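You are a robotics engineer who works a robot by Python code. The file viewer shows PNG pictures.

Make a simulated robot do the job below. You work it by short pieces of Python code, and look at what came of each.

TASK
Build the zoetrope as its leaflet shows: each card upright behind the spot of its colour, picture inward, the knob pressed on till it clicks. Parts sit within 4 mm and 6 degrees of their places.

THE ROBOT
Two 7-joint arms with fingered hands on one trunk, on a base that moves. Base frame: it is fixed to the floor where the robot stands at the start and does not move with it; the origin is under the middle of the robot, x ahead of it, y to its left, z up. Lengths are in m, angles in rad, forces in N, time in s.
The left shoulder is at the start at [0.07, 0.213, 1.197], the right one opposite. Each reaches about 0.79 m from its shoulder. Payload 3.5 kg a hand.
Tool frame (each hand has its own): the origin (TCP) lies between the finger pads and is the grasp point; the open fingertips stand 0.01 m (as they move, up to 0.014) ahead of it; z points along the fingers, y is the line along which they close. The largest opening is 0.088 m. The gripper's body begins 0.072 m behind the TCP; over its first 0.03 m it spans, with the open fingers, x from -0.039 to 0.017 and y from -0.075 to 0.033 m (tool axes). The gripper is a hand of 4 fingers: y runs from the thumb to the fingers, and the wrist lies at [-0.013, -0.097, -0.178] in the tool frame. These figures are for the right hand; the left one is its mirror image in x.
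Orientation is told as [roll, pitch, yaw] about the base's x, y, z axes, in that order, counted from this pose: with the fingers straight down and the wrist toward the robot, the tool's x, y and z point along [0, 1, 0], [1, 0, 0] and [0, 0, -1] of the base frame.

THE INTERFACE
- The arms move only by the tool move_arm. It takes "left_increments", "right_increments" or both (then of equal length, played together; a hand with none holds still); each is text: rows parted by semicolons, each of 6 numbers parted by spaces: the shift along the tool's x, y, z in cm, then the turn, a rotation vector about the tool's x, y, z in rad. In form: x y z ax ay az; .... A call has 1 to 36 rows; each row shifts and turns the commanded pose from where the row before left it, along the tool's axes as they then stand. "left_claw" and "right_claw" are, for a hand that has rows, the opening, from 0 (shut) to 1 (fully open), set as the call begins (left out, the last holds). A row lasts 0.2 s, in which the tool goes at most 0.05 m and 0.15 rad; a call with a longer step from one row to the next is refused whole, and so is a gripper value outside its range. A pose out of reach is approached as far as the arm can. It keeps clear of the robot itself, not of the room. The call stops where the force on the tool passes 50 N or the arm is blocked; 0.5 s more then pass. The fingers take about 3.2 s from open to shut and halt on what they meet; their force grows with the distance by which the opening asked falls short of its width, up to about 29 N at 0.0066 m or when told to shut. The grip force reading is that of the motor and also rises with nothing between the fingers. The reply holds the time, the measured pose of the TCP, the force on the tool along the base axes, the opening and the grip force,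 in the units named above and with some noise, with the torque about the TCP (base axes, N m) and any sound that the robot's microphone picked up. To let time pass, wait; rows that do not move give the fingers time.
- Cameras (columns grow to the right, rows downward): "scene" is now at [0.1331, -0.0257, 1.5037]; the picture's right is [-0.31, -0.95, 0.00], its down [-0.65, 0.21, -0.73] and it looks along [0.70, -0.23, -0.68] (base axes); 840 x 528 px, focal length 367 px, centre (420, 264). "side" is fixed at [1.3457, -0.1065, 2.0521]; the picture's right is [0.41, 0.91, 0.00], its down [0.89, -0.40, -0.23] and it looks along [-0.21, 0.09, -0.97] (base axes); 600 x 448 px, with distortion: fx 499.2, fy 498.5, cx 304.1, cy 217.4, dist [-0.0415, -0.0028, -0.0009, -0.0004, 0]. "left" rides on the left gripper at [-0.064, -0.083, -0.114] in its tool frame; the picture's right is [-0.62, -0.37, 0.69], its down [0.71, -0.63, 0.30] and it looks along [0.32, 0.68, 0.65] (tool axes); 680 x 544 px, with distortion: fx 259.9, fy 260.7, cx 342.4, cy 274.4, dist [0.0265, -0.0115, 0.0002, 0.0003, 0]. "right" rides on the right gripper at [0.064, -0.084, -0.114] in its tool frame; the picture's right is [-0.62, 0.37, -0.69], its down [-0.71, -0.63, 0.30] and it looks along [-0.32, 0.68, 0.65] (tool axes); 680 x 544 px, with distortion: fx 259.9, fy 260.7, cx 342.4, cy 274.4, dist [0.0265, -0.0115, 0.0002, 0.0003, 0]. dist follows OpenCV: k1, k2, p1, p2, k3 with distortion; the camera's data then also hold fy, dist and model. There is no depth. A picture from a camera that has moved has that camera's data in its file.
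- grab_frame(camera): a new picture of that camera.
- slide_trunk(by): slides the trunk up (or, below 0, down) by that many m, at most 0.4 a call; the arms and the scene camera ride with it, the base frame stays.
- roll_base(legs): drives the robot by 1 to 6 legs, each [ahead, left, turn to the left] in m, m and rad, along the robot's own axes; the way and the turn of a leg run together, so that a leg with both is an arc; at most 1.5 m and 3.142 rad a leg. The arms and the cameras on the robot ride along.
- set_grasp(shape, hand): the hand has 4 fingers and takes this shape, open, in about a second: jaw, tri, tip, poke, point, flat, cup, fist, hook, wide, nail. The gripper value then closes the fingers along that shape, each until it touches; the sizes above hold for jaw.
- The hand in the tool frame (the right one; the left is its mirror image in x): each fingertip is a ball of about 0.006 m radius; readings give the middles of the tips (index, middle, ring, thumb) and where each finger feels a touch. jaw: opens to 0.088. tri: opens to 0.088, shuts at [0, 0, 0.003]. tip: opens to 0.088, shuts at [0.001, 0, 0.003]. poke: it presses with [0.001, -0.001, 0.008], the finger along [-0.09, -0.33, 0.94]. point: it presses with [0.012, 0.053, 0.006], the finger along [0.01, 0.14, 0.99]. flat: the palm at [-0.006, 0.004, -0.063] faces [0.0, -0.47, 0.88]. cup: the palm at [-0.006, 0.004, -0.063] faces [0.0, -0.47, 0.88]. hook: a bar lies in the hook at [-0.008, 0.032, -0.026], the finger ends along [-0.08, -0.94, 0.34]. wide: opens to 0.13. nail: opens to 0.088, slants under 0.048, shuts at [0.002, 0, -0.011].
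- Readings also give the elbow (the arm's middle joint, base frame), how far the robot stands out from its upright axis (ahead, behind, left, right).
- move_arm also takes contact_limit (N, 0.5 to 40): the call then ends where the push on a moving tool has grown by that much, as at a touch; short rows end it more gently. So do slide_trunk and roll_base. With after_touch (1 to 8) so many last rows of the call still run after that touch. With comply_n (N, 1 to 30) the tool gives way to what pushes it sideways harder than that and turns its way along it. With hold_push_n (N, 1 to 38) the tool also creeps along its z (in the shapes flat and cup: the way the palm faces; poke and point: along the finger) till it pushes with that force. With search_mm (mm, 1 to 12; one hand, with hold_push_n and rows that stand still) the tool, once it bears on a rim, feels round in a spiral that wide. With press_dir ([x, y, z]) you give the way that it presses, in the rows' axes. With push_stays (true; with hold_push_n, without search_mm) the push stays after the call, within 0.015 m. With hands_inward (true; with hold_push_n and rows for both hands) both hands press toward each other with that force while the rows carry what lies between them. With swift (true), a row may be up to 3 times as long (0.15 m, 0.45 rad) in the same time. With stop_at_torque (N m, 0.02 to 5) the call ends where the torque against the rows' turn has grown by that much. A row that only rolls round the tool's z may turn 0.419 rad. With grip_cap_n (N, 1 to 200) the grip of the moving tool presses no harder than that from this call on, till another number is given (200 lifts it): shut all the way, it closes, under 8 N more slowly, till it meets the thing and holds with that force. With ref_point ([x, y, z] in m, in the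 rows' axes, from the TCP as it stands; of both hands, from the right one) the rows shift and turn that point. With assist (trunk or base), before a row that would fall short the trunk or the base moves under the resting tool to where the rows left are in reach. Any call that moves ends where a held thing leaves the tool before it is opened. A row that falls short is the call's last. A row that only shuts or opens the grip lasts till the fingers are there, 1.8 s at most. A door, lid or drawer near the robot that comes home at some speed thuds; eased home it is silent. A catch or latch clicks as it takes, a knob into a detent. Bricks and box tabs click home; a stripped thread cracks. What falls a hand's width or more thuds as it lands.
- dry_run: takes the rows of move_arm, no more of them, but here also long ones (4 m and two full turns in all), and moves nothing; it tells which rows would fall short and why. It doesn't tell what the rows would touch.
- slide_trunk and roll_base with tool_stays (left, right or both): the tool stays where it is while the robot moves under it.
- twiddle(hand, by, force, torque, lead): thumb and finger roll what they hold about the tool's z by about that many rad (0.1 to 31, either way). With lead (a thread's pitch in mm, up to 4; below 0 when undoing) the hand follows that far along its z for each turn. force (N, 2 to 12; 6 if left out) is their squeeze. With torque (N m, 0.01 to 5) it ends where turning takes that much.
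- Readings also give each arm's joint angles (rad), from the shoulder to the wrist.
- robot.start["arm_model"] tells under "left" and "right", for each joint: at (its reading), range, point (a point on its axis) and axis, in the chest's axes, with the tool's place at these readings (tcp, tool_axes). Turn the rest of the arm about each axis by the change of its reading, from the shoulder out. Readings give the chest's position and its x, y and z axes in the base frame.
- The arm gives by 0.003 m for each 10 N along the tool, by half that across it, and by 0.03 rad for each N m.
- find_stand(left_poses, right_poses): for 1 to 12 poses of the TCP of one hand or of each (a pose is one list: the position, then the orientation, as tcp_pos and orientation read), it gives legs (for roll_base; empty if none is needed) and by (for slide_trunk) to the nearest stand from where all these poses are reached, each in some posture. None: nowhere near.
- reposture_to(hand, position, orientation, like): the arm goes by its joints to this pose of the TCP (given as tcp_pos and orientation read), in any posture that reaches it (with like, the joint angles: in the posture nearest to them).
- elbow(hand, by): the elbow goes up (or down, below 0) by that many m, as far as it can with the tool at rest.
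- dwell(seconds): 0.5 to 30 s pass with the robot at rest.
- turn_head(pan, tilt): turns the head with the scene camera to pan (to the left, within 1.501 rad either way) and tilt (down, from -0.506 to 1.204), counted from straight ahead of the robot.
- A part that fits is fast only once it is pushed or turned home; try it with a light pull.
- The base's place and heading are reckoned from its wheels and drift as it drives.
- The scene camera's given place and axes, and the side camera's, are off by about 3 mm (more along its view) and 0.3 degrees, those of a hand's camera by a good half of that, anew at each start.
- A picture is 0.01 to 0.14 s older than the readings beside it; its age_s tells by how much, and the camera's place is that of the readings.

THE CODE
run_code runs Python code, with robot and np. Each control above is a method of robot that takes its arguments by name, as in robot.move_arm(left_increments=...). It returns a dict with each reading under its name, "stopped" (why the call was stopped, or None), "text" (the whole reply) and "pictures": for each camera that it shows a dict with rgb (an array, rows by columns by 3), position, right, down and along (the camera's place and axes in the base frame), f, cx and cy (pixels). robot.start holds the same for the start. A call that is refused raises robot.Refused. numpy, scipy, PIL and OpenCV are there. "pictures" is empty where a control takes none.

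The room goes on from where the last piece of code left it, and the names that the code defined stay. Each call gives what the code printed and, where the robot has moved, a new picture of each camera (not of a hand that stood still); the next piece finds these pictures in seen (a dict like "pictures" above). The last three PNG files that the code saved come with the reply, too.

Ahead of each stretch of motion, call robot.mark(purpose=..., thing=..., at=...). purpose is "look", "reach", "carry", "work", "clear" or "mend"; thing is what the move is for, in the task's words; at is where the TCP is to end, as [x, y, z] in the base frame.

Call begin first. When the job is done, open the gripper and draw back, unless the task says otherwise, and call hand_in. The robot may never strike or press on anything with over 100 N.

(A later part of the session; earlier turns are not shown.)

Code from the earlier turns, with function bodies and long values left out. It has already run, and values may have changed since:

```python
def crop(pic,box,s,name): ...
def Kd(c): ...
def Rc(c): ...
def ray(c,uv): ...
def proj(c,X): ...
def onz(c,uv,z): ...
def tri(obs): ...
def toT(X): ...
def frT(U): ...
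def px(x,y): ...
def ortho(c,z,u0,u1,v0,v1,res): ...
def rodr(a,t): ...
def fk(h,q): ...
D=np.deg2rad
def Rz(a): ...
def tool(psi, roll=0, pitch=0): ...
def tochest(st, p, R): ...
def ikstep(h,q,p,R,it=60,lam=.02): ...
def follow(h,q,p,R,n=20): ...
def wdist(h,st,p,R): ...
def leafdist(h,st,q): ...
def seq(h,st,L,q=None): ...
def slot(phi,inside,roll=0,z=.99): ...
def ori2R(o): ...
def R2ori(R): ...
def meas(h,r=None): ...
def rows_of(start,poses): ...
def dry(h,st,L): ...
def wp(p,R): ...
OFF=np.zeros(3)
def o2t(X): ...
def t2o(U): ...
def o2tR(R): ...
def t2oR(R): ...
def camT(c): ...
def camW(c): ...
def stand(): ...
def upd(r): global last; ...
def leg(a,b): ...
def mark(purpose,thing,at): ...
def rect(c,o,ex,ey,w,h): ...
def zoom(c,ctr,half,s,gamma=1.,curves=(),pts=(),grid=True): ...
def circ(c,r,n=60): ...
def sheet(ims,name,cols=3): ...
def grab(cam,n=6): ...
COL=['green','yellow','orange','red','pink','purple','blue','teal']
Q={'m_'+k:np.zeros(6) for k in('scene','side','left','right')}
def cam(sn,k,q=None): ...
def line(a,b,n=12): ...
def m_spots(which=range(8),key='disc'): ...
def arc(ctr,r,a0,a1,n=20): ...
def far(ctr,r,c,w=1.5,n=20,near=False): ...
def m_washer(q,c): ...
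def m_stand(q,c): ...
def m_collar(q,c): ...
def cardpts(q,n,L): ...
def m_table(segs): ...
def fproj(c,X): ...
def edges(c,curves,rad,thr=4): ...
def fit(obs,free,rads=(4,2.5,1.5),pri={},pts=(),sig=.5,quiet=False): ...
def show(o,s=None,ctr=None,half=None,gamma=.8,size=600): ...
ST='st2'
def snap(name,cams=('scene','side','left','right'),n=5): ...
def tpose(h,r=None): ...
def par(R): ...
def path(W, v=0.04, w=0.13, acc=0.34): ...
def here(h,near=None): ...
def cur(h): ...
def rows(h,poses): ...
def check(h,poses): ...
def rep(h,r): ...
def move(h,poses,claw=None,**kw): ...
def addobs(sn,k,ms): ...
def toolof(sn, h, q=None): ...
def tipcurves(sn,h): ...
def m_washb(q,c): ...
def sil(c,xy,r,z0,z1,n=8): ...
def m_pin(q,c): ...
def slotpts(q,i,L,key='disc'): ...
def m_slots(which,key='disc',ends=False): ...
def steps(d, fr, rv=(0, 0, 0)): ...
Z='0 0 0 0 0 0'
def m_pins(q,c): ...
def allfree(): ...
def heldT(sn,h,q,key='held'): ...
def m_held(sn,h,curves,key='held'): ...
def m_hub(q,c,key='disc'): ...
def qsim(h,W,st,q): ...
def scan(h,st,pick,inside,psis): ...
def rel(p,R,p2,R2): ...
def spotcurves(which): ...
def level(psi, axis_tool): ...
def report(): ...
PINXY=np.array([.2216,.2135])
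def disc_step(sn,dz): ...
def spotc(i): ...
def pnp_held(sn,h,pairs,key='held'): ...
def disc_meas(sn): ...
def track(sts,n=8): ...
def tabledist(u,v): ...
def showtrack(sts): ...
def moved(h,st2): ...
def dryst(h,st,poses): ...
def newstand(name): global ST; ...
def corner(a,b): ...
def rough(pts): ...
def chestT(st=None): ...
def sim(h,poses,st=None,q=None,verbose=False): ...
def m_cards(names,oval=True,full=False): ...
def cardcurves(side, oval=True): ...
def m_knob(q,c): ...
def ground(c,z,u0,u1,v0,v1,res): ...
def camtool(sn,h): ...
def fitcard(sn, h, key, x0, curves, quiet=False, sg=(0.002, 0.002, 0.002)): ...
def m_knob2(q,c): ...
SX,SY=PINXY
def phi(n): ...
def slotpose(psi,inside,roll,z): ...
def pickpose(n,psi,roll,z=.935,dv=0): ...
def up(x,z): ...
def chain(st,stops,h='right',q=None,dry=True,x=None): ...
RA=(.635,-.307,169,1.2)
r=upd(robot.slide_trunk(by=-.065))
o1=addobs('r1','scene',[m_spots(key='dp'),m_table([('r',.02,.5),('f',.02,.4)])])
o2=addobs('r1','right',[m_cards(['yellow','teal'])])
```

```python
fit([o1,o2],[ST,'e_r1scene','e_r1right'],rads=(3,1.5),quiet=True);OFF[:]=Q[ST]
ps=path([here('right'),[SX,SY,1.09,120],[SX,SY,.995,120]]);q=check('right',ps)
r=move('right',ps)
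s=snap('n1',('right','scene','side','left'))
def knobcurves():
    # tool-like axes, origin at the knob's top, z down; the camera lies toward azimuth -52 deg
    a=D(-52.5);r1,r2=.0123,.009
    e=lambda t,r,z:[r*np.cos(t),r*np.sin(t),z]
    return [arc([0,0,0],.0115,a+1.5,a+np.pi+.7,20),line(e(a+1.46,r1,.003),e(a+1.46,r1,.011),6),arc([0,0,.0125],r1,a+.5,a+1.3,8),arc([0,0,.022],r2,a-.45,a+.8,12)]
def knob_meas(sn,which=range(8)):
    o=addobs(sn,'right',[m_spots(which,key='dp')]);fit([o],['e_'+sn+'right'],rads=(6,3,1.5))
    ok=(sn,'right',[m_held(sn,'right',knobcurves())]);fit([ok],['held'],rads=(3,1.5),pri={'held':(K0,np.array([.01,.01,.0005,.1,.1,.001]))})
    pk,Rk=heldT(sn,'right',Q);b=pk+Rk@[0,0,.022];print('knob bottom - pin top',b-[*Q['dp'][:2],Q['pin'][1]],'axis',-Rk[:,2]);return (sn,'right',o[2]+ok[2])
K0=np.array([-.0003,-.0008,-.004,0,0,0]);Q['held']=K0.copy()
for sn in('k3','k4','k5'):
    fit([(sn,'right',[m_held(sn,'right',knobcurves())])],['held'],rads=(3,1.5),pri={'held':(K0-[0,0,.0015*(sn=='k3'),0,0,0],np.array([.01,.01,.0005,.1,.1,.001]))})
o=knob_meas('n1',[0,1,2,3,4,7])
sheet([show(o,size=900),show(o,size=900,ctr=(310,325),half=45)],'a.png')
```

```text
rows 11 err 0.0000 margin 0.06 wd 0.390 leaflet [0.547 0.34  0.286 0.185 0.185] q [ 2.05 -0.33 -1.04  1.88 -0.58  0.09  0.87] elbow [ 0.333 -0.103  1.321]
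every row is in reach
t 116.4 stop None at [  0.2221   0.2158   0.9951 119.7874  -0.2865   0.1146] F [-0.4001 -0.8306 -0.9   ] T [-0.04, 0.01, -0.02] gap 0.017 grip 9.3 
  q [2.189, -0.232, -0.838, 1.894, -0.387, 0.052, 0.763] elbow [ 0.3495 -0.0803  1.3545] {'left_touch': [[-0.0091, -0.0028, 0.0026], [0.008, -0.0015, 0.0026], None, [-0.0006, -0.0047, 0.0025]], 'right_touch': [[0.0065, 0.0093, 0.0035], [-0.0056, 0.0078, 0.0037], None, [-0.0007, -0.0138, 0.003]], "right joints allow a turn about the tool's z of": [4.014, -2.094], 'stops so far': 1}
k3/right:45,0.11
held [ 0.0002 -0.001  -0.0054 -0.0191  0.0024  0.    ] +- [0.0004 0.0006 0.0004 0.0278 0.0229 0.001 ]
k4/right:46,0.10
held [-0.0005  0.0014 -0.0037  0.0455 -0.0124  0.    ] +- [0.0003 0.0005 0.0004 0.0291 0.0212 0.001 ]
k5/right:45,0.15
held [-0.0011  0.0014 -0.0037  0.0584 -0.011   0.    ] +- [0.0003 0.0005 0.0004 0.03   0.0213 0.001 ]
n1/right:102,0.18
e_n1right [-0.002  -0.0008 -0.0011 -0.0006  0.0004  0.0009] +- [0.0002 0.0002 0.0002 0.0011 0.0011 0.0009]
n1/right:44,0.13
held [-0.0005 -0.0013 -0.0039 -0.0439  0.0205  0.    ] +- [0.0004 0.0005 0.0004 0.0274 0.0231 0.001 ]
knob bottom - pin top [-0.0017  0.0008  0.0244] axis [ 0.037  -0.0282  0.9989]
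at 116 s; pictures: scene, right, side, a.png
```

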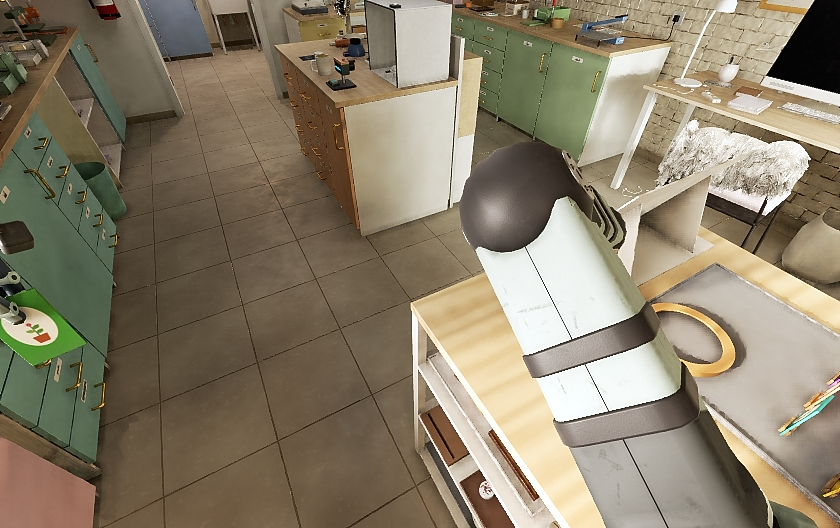

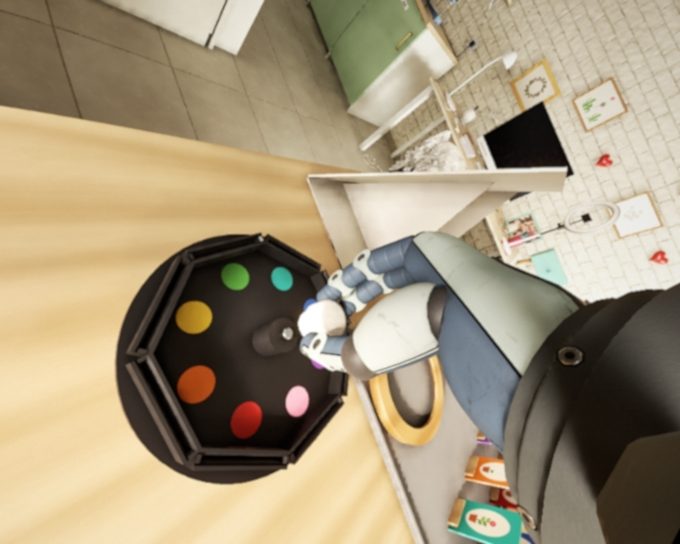

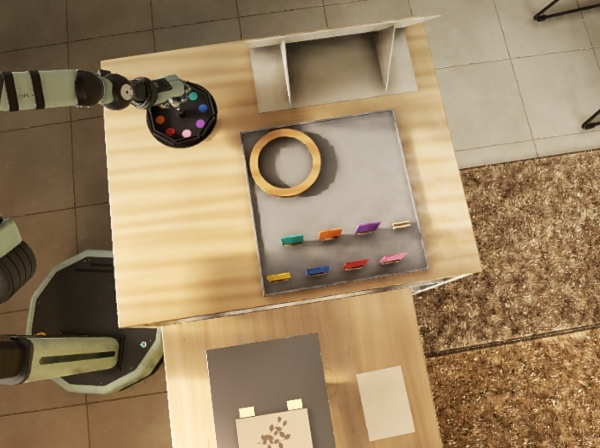

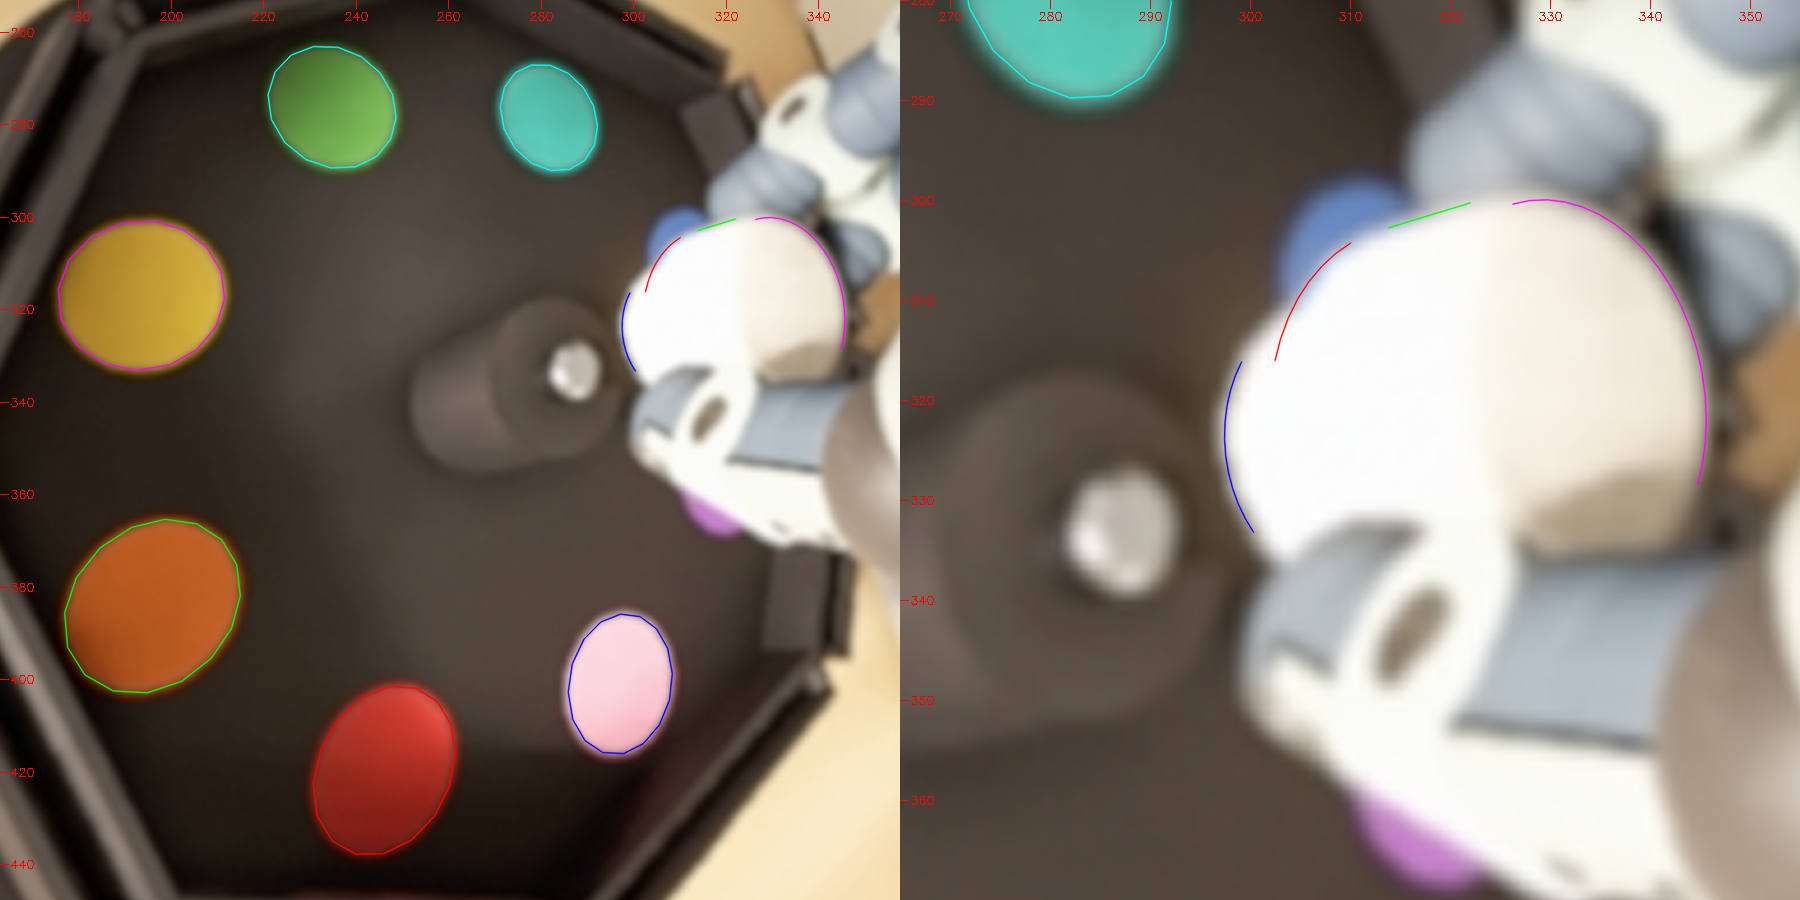

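```python
p,R=toolof('n1','right')
r=move('right',steps(R.T@[.0017,-.0008,-.0212],[1,2,1]))
s=snap('n2',('right',))
o=knob_meas('n2',[0,1,2,3,4,7])
sheet([show(o,size=700,ctr=(310,325),half=45)],'a.png')
```

```text
t 117.3 stop None at [  0.2227   0.2161   0.9733 119.7873  -0.2292   0.1146] F [ 0.1163  0.3413 -0.7   ] T [-0.03, 0.04, 0.01] gap 0.017 grip 10.6 
  q [2.142, -0.218, -0.813, 1.89, -0.361, 0.099, 0.78] elbow [ 0.3428 -0.0772  1.3438] {'left_touch': [[-0.0084, -0.0021, 0.0024], [0.0079, -0.0011, 0.0024], None, [-0.0011, -0.0036, 0.0029]], 'right_touch': [[0.0049, 0.0092, 0.0041], [-0.0055, 0.0075, 0.0034], None, [0.0001, -0.0134, 0.0033]], "right joints allow a turn about the tool's z of": [4.014, -2.094], 'stops so far': 1}
n2/right:102,0.15
e_n2right [-0.002  -0.0008 -0.0009 -0.0004  0.0005  0.0005] +- [0.0002 0.0002 0.0002 0.0011 0.0011 0.0008]
n2/right:44,0.14
held [-0.0006 -0.0011 -0.0039 -0.0333  0.0243  0.    ] +- [0.0004 0.0005 0.0004 0.0272 0.0231 0.001 ]
knob bottom - pin top [-0.0008  0.0006  0.0028] axis [ 0.0356 -0.0164  0.9992]
at 117 s; pictures: scene, right, side, a.png
```

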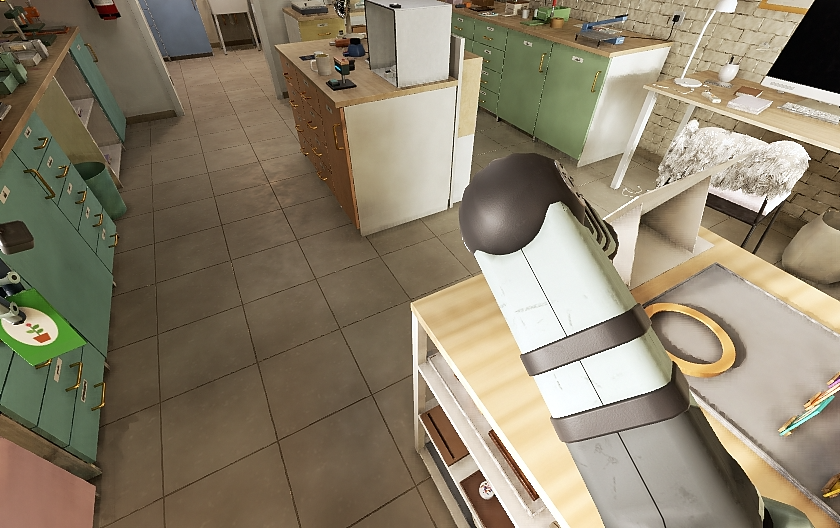

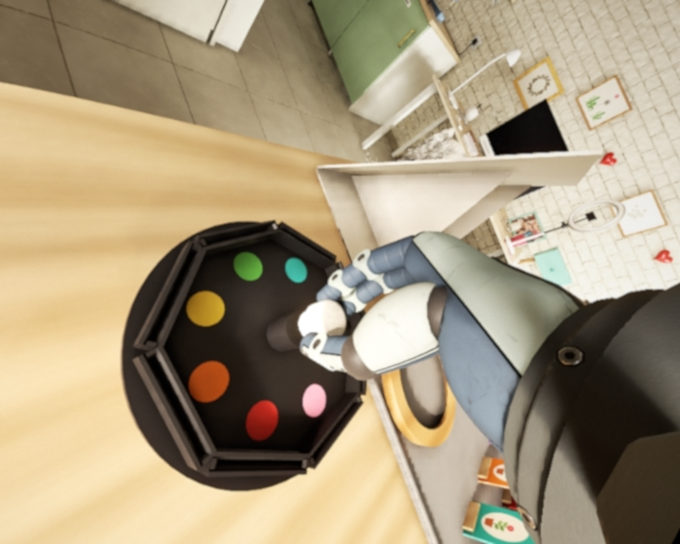

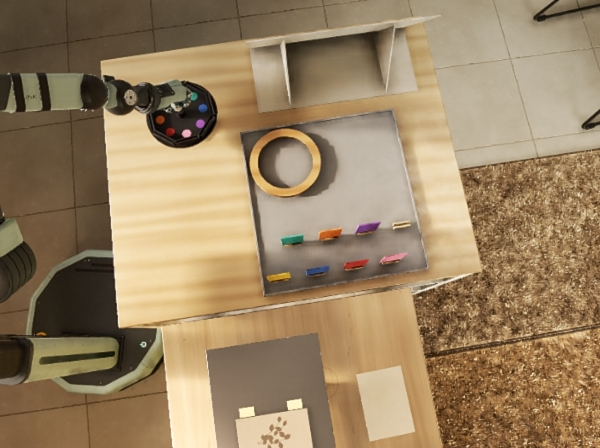

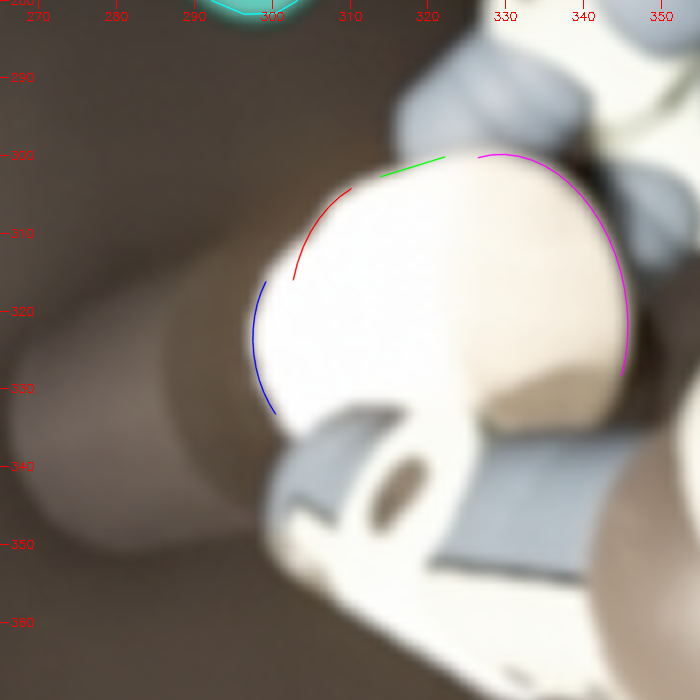

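```python
print('pin seen',onz(cam('n1','right'),(287.6,333),.9512),Q['dp'])
p,R=toolof('n2','right');dn=R.T@[0,0,-1.]
mark('work','knob',[SX,SY,.965])
r=move('right',steps(R.T@[.0008,-.0005,-.001],[1,1])+'; '+steps(dn*.009,[1]*8),contact_limit=4)
s=snap('n3',('right',))
o=knob_meas('n3',[0,1,2,3,4,7])
sheet([show(o,size=700,ctr=(310,325),half=45)],'a.png')
```

```text
pin seen [0.2217 0.2137 0.9512] [ 0.2217  0.2135  0.9227 -3.006 ]
t 119.6 stop stopped in row 9 (right hand): the force on the tool changed by as much as was asked; the commanded pose now lies on the row's line, as far along as the tool got at [  0.2237   0.2153   0.9689 119.7874  -0.2865   0.1146] F [ 0.7279 -0.0136  1.5   ] T [-0.03, 0.02, -0.05] gap 0.0157 grip 14.1 
  q [2.133, -0.216, -0.81, 1.895, -0.356, 0.113, 0.782] elbow [ 0.3454 -0.0746  1.3417] {'left_touch': [[-0.009, -0.0022, 0.0031], [0.0083, -0.0018, 0.0029], None, [-0.0012, -0.0041, 0.0029]], 'right_touch': [[0.0067, 0.0097, 0.0032], [-0.0052, 0.01, 0.0039], None, [-0.0001, -0.0135, 0.0028]], "right joints allow a turn about the tool's z of": [4.014, -2.094], 'stops so far': 1, 'stopped in row 9 (right hand)': "the force on the tool changed by as much as was asked; the commanded pose now lies on the row's line, as far along as the tool got"}
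n3/right:102,0.17
e_n3right [-0.0016 -0.0004  0.0004 -0.0001  0.0006  0.0001] +- [0.0002 0.0002 0.0002 0.0011 0.0011 0.0008]
n3/right:44,0.10
held [-0.0006 -0.0009 -0.004  -0.041   0.0214  0.    ] +- [0.0004 0.0005 0.0004 0.0264 0.0232 0.001 ]
knob bottom - pin top [ 0.0007  0.0006 -0.0016] axis [ 0.0349 -0.0252  0.9991]
at 120 s; pictures: scene, right, side, a.png
```

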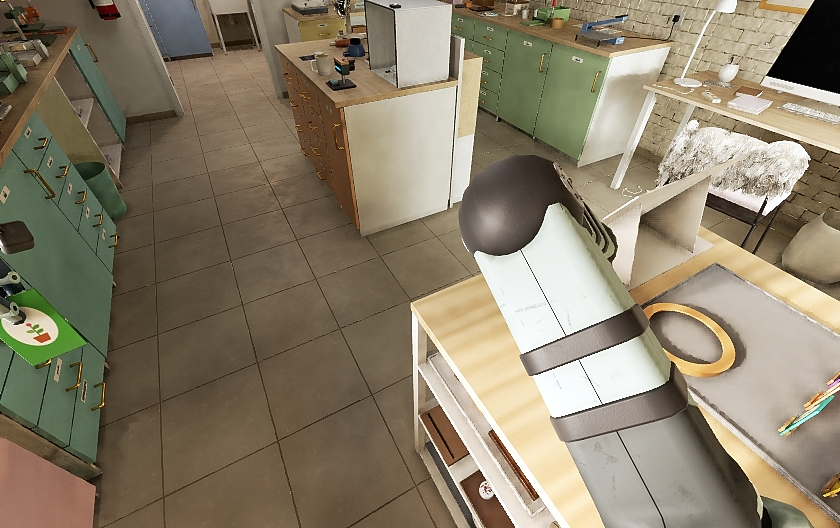

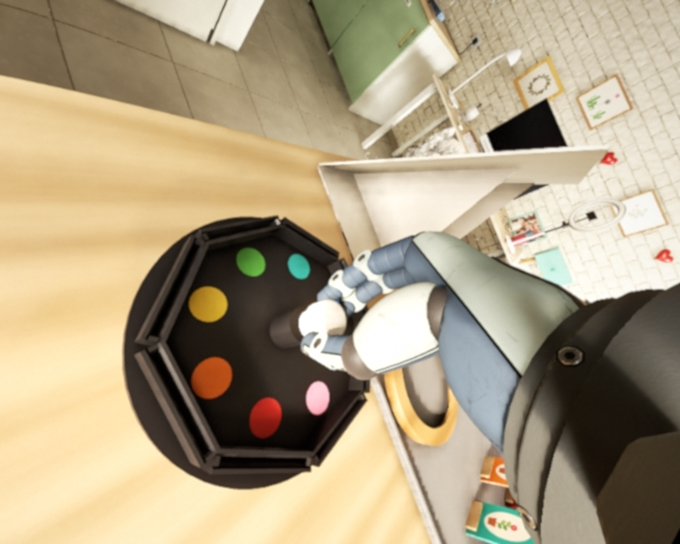

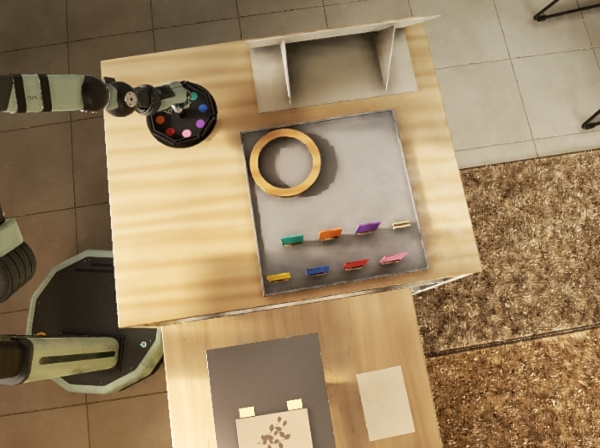

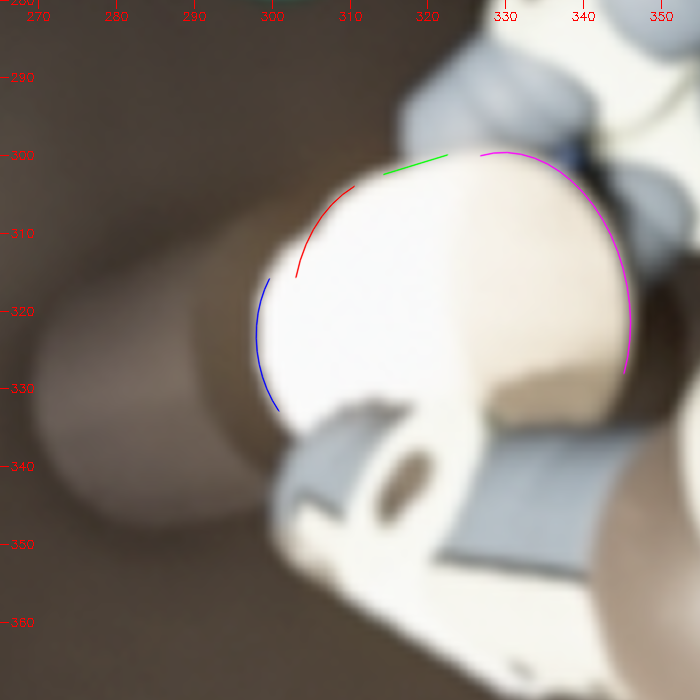

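```python
p,R=toolof('n3','right')
r=move('right',steps(R.T@[-.0004,-.0003,0],[1,1])+'; '+'; '.join([Z]*8),hold_push_n=14,grip_cap_n=22)
print(r['text'].split('head pan')[1],r['right_fingertips'])
s=snap('n4',('right',))
o=knob_meas('n4',[0,1,2,3,4,7])
sheet([show(o,size=700,ctr=(310,325),half=45)],'a.png')
```

```text
t 121.7 stop None at [  0.2239   0.2138   0.9636 119.7289  -0.0573  -0.573 ] F [ 1.0767  1.0103 14.3   ] T [0.02, 0.0, -0.01] gap 0.0156 grip 21.8 
  q [2.112, -0.211, -0.799, 1.885, -0.337, 0.131, 0.796] elbow [ 0.3379 -0.072   1.3343] {'left_mean force': [-0.06, -0.19, 0.02], 'left_touch': [[-0.0088, -0.0023, 0.003], [0.008, -0.0011, 0.0024], None, [-0.0009, -0.0045, 0.0033]], 'right_mean force': [0.24, 1.02, 10.71], 'right_touch': [[0.0064, 0.0098, 0.0028], [-0.0062, 0.0094, 0.0026], None, [0.0001, -0.0124, 0.0014]], "right joints allow a turn about the tool's z of": [4.014, -2.094], 'heard': 'snap', 'stops so far': 1}
, tilt: [-0.312, 0.745]
heard: snap
stops so far: 1 [[0.0071, 0.0131, 0.0021], [-0.0069, 0.0114, 0.0038], [-0.0207, -0.0035, -0.0554], [-0.0001, -0.0152, 0.0016]]
n4/right:102,0.14
e_n4right [-0.0018 -0.0009 -0.0007 -0.0003  0.0005  0.0004] +- [0.0002 0.0002 0.0002 0.0011 0.0011 0.0008]
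n4/right:44,0.15
held [-0.0009  0.0007 -0.0043 -0.0199 -0.0026  0.    ] +- [0.0004 0.0006 0.0004 0.0311 0.0239 0.001 ]
knob bottom - pin top [-0.0001  0.0022 -0.0072] axis [ 0.0098 -0.026   0.9996]
at 122 s; pictures: scene, right, side, a.png
```

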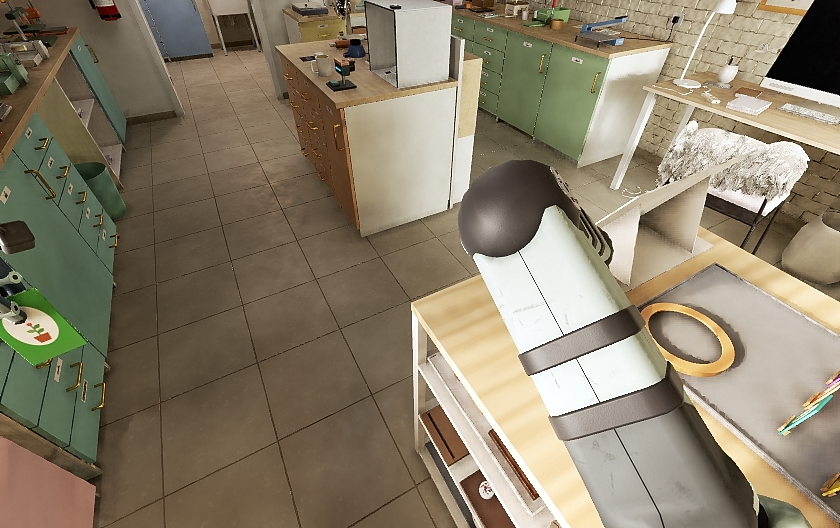

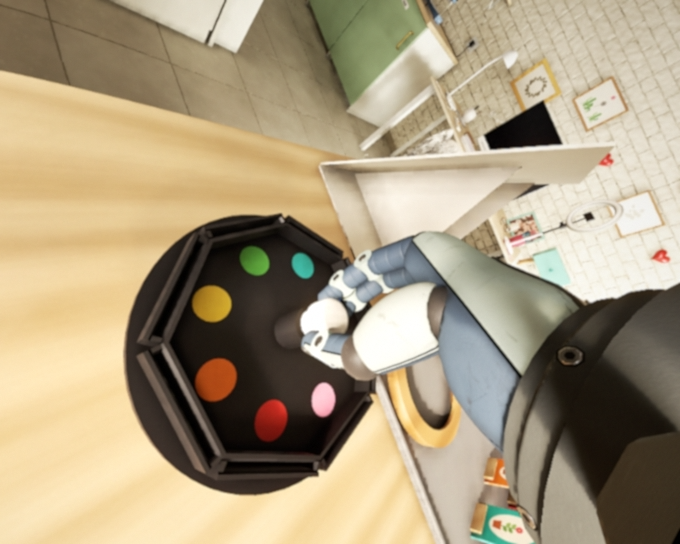

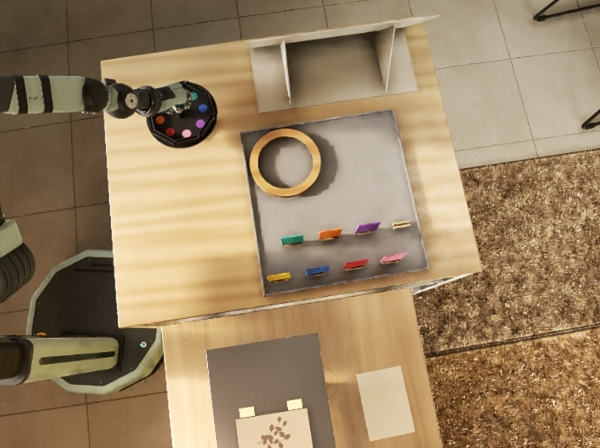

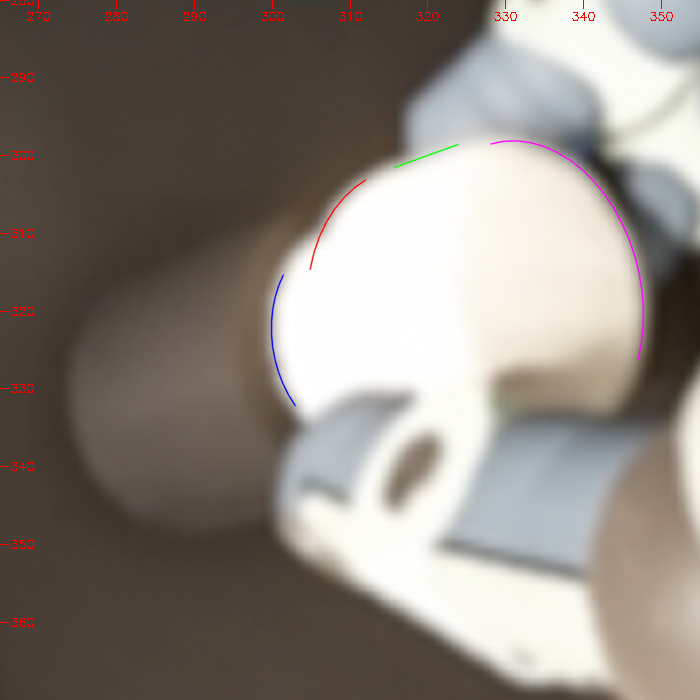

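```python
r=move('right','; '.join([Z]*8),hold_push_n=2,press_dir=[0,0,-1])
s=snap('n5',('right',))
o=knob_meas('n5',[0,1,2,3,4,7])
sheet([show(o,size=700,ctr=(310,325),half=45)],'a.png')
```

```text
t 123.8 stop None at [  0.2227   0.2154   0.9705 119.7302  -0.2292   0.1719] F [0.1419 0.2446 0.7   ] T [0.0, 0.02, -0.03] gap 0.0151 grip 15.4 
  q [2.143, -0.216, -0.805, 1.897, -0.353, 0.106, 0.778] elbow [ 0.3424 -0.0746  1.3435] {'left_mean force': [0.05, 0.18, -0.22], 'left_touch': [[-0.0089, -0.0023, 0.0032], [0.0082, -0.0013, 0.0026], None, [-0.0011, -0.0045, 0.0029]], 'right_mean force': [0.13, 0.87, 0.81], 'right_touch': [[0.006, 0.01, 0.0036], [-0.0058, 0.0091, 0.0041], None, [-0.0005, -0.0118, 0.0017]], "right joints allow a turn about the tool's z of": [4.014, -2.094], 'heard': 'pop', 'stops so far': 1}
n5/right:102,0.15
e_n5right [-0.0008 -0.0012 -0.0009 -0.0005 -0.0002  0.0009] +- [0.0002 0.0002 0.0002 0.0011 0.0011 0.0008]
n5/right:44,0.12
held [-0.0007 -0.0002 -0.0039 -0.0411  0.0117  0.    ] +- [0.0004 0.0005 0.0004 0.0267 0.0232 0.001 ]
knob bottom - pin top [0.0005 0.0006 0.001 ] axis [ 0.0289 -0.0282  0.9992]
at 124 s; pictures: scene, right, side, a.png
```

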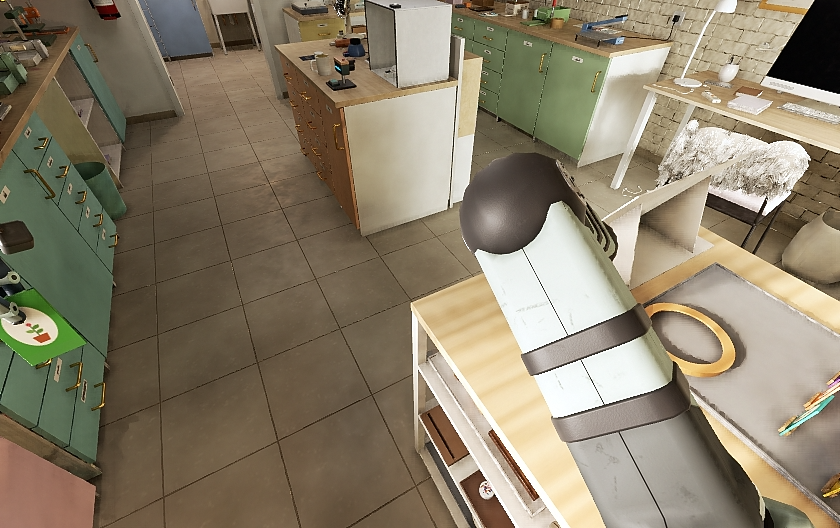

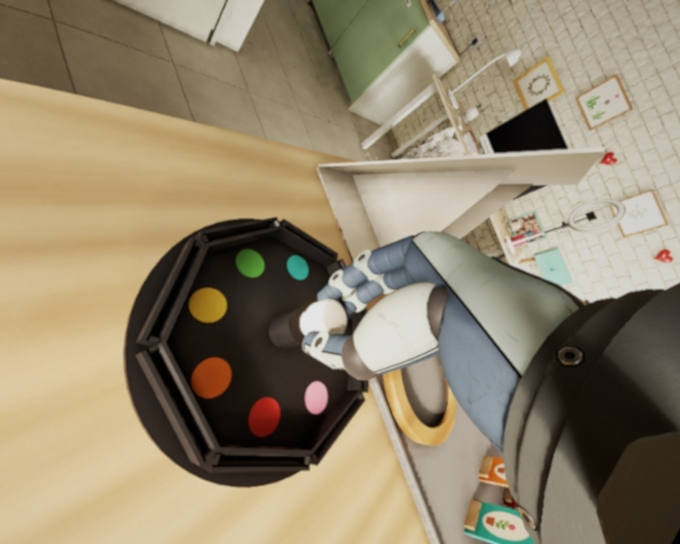

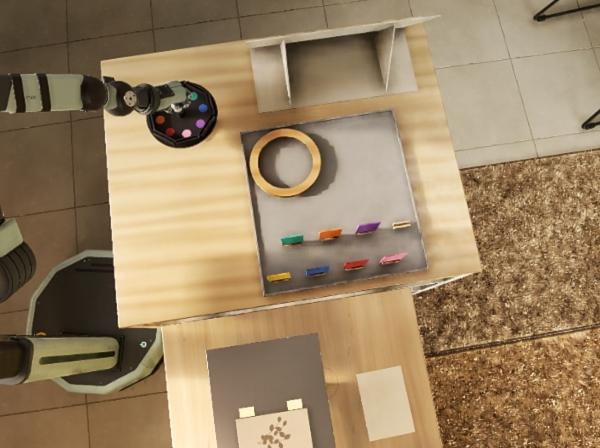

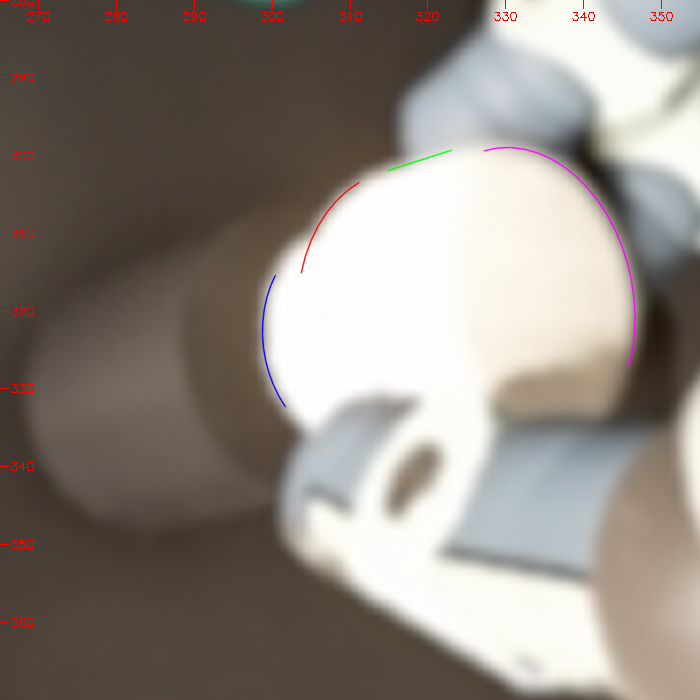

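```python
mark('mend','knob',[SX,SY,.965])
p,R=toolof('n5','right');dn=R.T@[0,0,-1.]
r=move('right',steps(-dn*.016,[1,2,1])+'; '+steps(dn*.013+R.T@[-.0003,-.0002,0],[1,2,1]))
s=snap('n6',('right',))
o=knob_meas('n6',[0,1,2,3,4,7])
sheet([show(o,size=700,ctr=(310,325),half=45)],'a.png')
```

```text
t 125.3 stop None at [  0.2241   0.2152   0.9741 119.7302  -0.2292   0.1719] F [-0.5542 -0.2507  0.8   ] T [-0.03, -0.02, 0.03] gap 0.0151 grip 15.6 
  q [2.154, -0.216, -0.805, 1.901, -0.351, 0.099, 0.773] elbow [ 0.3442 -0.0763  1.3473] {'left_touch': [[-0.009, -0.0018, 0.003], [0.0076, -0.001, 0.0035], None, [-0.0014, -0.003, 0.0029]], 'right_touch': [[0.0058, 0.0101, 0.0031], [-0.006, 0.0086, 0.0039], None, [0.0007, -0.0122, 0.0016]], "right joints allow a turn about the tool's z of": [4.014, -2.094], 'stops so far': 1}
n6/right:102,0.19
e_n6right [-0.0014 -0.001   0.0002 -0.0003  0.0005  0.    ] +- [0.0002 0.0002 0.0002 0.0011 0.0011 0.0009]
n6/right:44,0.13
held [-0.0008 -0.0002 -0.0039 -0.0383  0.0306  0.    ] +- [0.0004 0.0005 0.0004 0.0276 0.0231 0.001 ]
knob bottom - pin top [ 0.0003 -0.0002  0.0038] axis [ 0.0419 -0.0163  0.999 ]
at 125 s; pictures: scene, side, a.png
```

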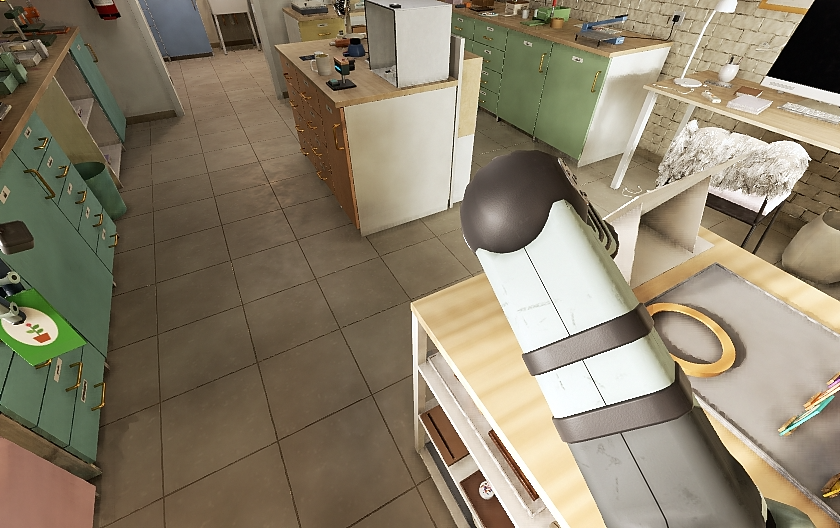

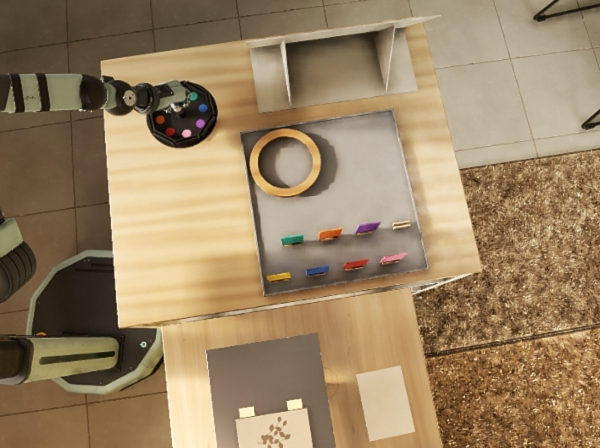

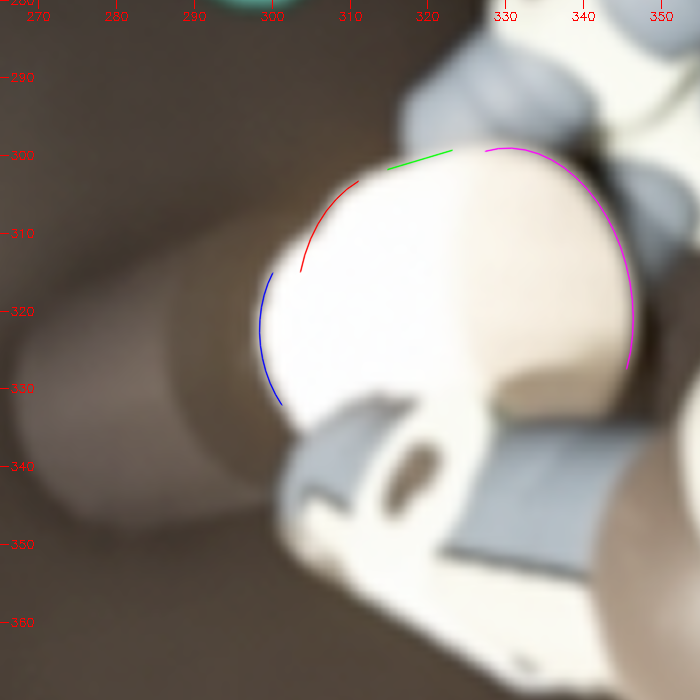

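```python
mark('work','knob',[SX,SY,.964])
r=move('right',steps(dn*.010,[2,1.5]+[1]*7),contact_limit=4)
r=move('right','; '.join([Z]*12),hold_push_n=16)
s=snap('n7',('right',))
o=knob_meas('n7',[0,1,2,3,4,7])
sheet([show(o,size=700,ctr=(310,325),half=45)],'a.png')
```

```text
t 127.5 stop stopped in row 8 (right hand): the force on the tool changed by as much as was asked; the commanded pose now lies on the row's line, as far along as the tool got at [  0.2238   0.2138   0.9666 119.7302  -0.2292   0.1719] F [0.0136 0.7279 0.6   ] T [0.02, 0.01, -0.01] gap 0.0148 grip 22.3 
  q [2.138, -0.211, -0.796, 1.894, -0.34, 0.112, 0.782] elbow [ 0.3435 -0.0734  1.3434] {'left_touch': [[-0.0091, -0.0014, 0.0032], [0.0078, -0.0011, 0.0027], None, [-0.0006, -0.005, 0.0028]], 'right_touch': [[0.0061, 0.0105, 0.0031], [-0.0063, 0.0091, 0.0022], None, [0.0, -0.0116, 0.0021]], "right joints allow a turn about the tool's z of": [4.014, -2.094], 'stops so far': 1, 'stopped in row 8 (right hand)': "the force on the tool changed by as much as was asked; the commanded pose now lies on the row's line, as far along as the tool got"}
t 130.2 stop None at [  0.223    0.2147   0.9624 119.7295   0.      -0.6303] F [ 1.5146  0.9197 16.6   ] T [0.01, -0.02, 0.03] gap 0.016 grip 21.9 
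  q [2.115, -0.204, -0.785, 1.881, -0.323, 0.129, 0.792] elbow [ 0.3388 -0.0738  1.3359] {'left_mean force': [-0.23, 0.04, -0.13], 'left_touch': [[-0.0088, -0.0024, 0.0035], [0.0073, -0.0008, 0.0032], None, [-0.0012, -0.0043, 0.0041]], 'right_mean force': [0.7, 0.63, 13.29], 'right_touch': [[0.0048, 0.0095, 0.0024], [-0.0069, 0.0091, 0.0031], None, [-0.0011, -0.0114, 0.0022]], "right joints allow a turn about the tool's z of": [4.014, -2.094], 'heard': 'snap', 'stops so far': 1}
n7/right:102,0.17
e_n7right [-0.0012 -0.0009 -0.0002 -0.0005 -0.      0.0006] +- [0.0002 0.0002 0.0002 0.0011 0.0011 0.0008]
n7/right:44,0.16
held [-0.0019  0.001  -0.0045 -0.0144  0.0167  0.    ] +- [0.0004 0.0006 0.0004 0.03   0.0237 0.001 ]
knob bottom - pin top [-0.      0.0022 -0.0076] axis [ 0.0261 -0.0139  0.9996]
at 130 s; pictures: scene, right, side, a.png
```

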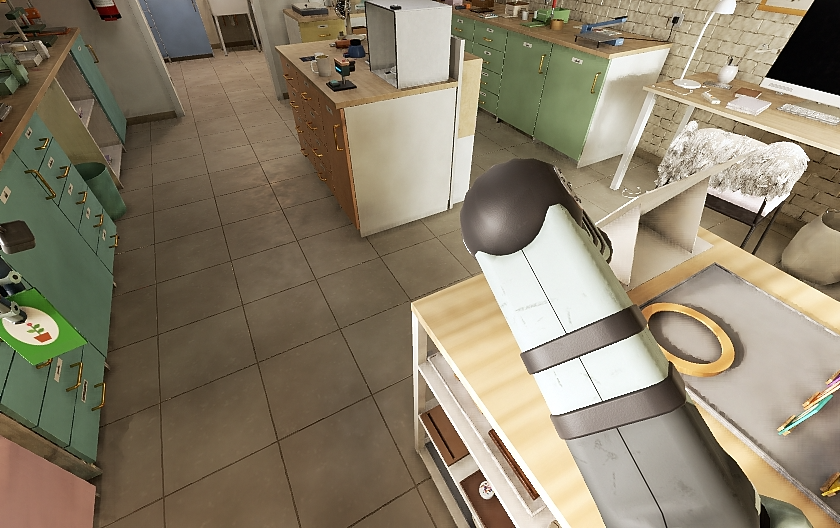

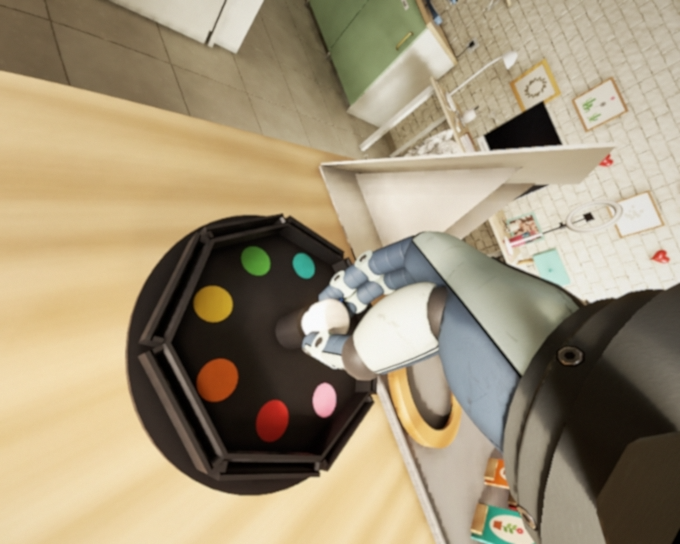

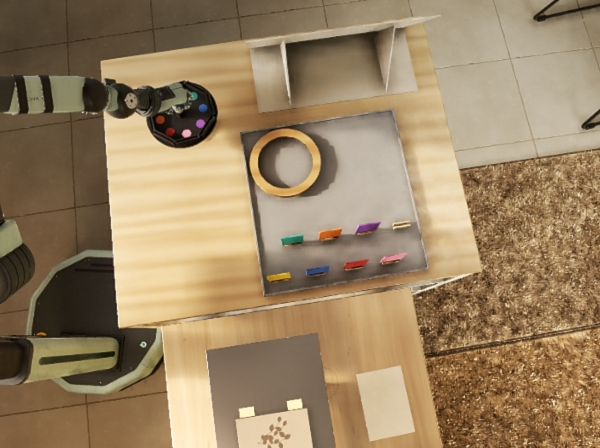

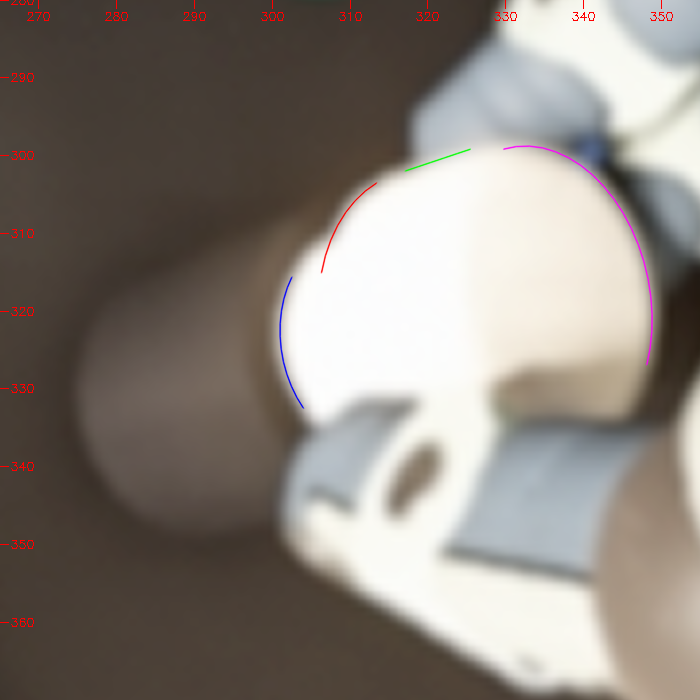

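```python
step=.0006;tot=0;Fp=16.6
for i in range(6):
    r=upd(robot.move_arm(right_increments=steps(-dn*step,[1])+'; '+'; '.join([Z]*3)));tot+=step
    F=r['right_mean force'][2];print(round(tot*1000,2),F,r['right_force'][2],r['right_tcp_pos'][2],r.get('heard'),r['stopped'])
    if F<-1.6 or r.get('heard'): break
    step=float(np.clip((F+2.4)/5500,.0004,.003))
s=snap('n8',('right',))
o=knob_meas('n8',[0,1,2,3,4,7])
sheet([zoom(cam(n,'right'),(310,325),45,6) for n in('n3','n7','n8')],'a.png')
```

```text
0.6 14.16 14.4 0.9626 None None
3.6 10.84 10.2 0.9629 None None
6.01 7.63 7.2 0.9635 None None
7.83 4.49 5.6 0.9636 None None
9.08 3.29 3.1 0.9638 None None
10.12 2.01 2.2 0.9639 None None
n8/right:102,0.16
e_n8right [-0.0017 -0.0008 -0.0008 -0.0005  0.0002  0.0007] +- [0.0002 0.0002 0.0002 0.0011 0.0011 0.0008]
n8/right:45,0.08
held [-0.0009  0.0005 -0.0041 -0.0495 -0.002  -0.    ] +- [0.0004 0.0005 0.0004 0.0262 0.022  0.001 ]
knob bottom - pin top [-0.      0.0016 -0.0067] axis [ 0.0209 -0.0449  0.9988]
at 136 s; pictures: scene, side, a.png
```

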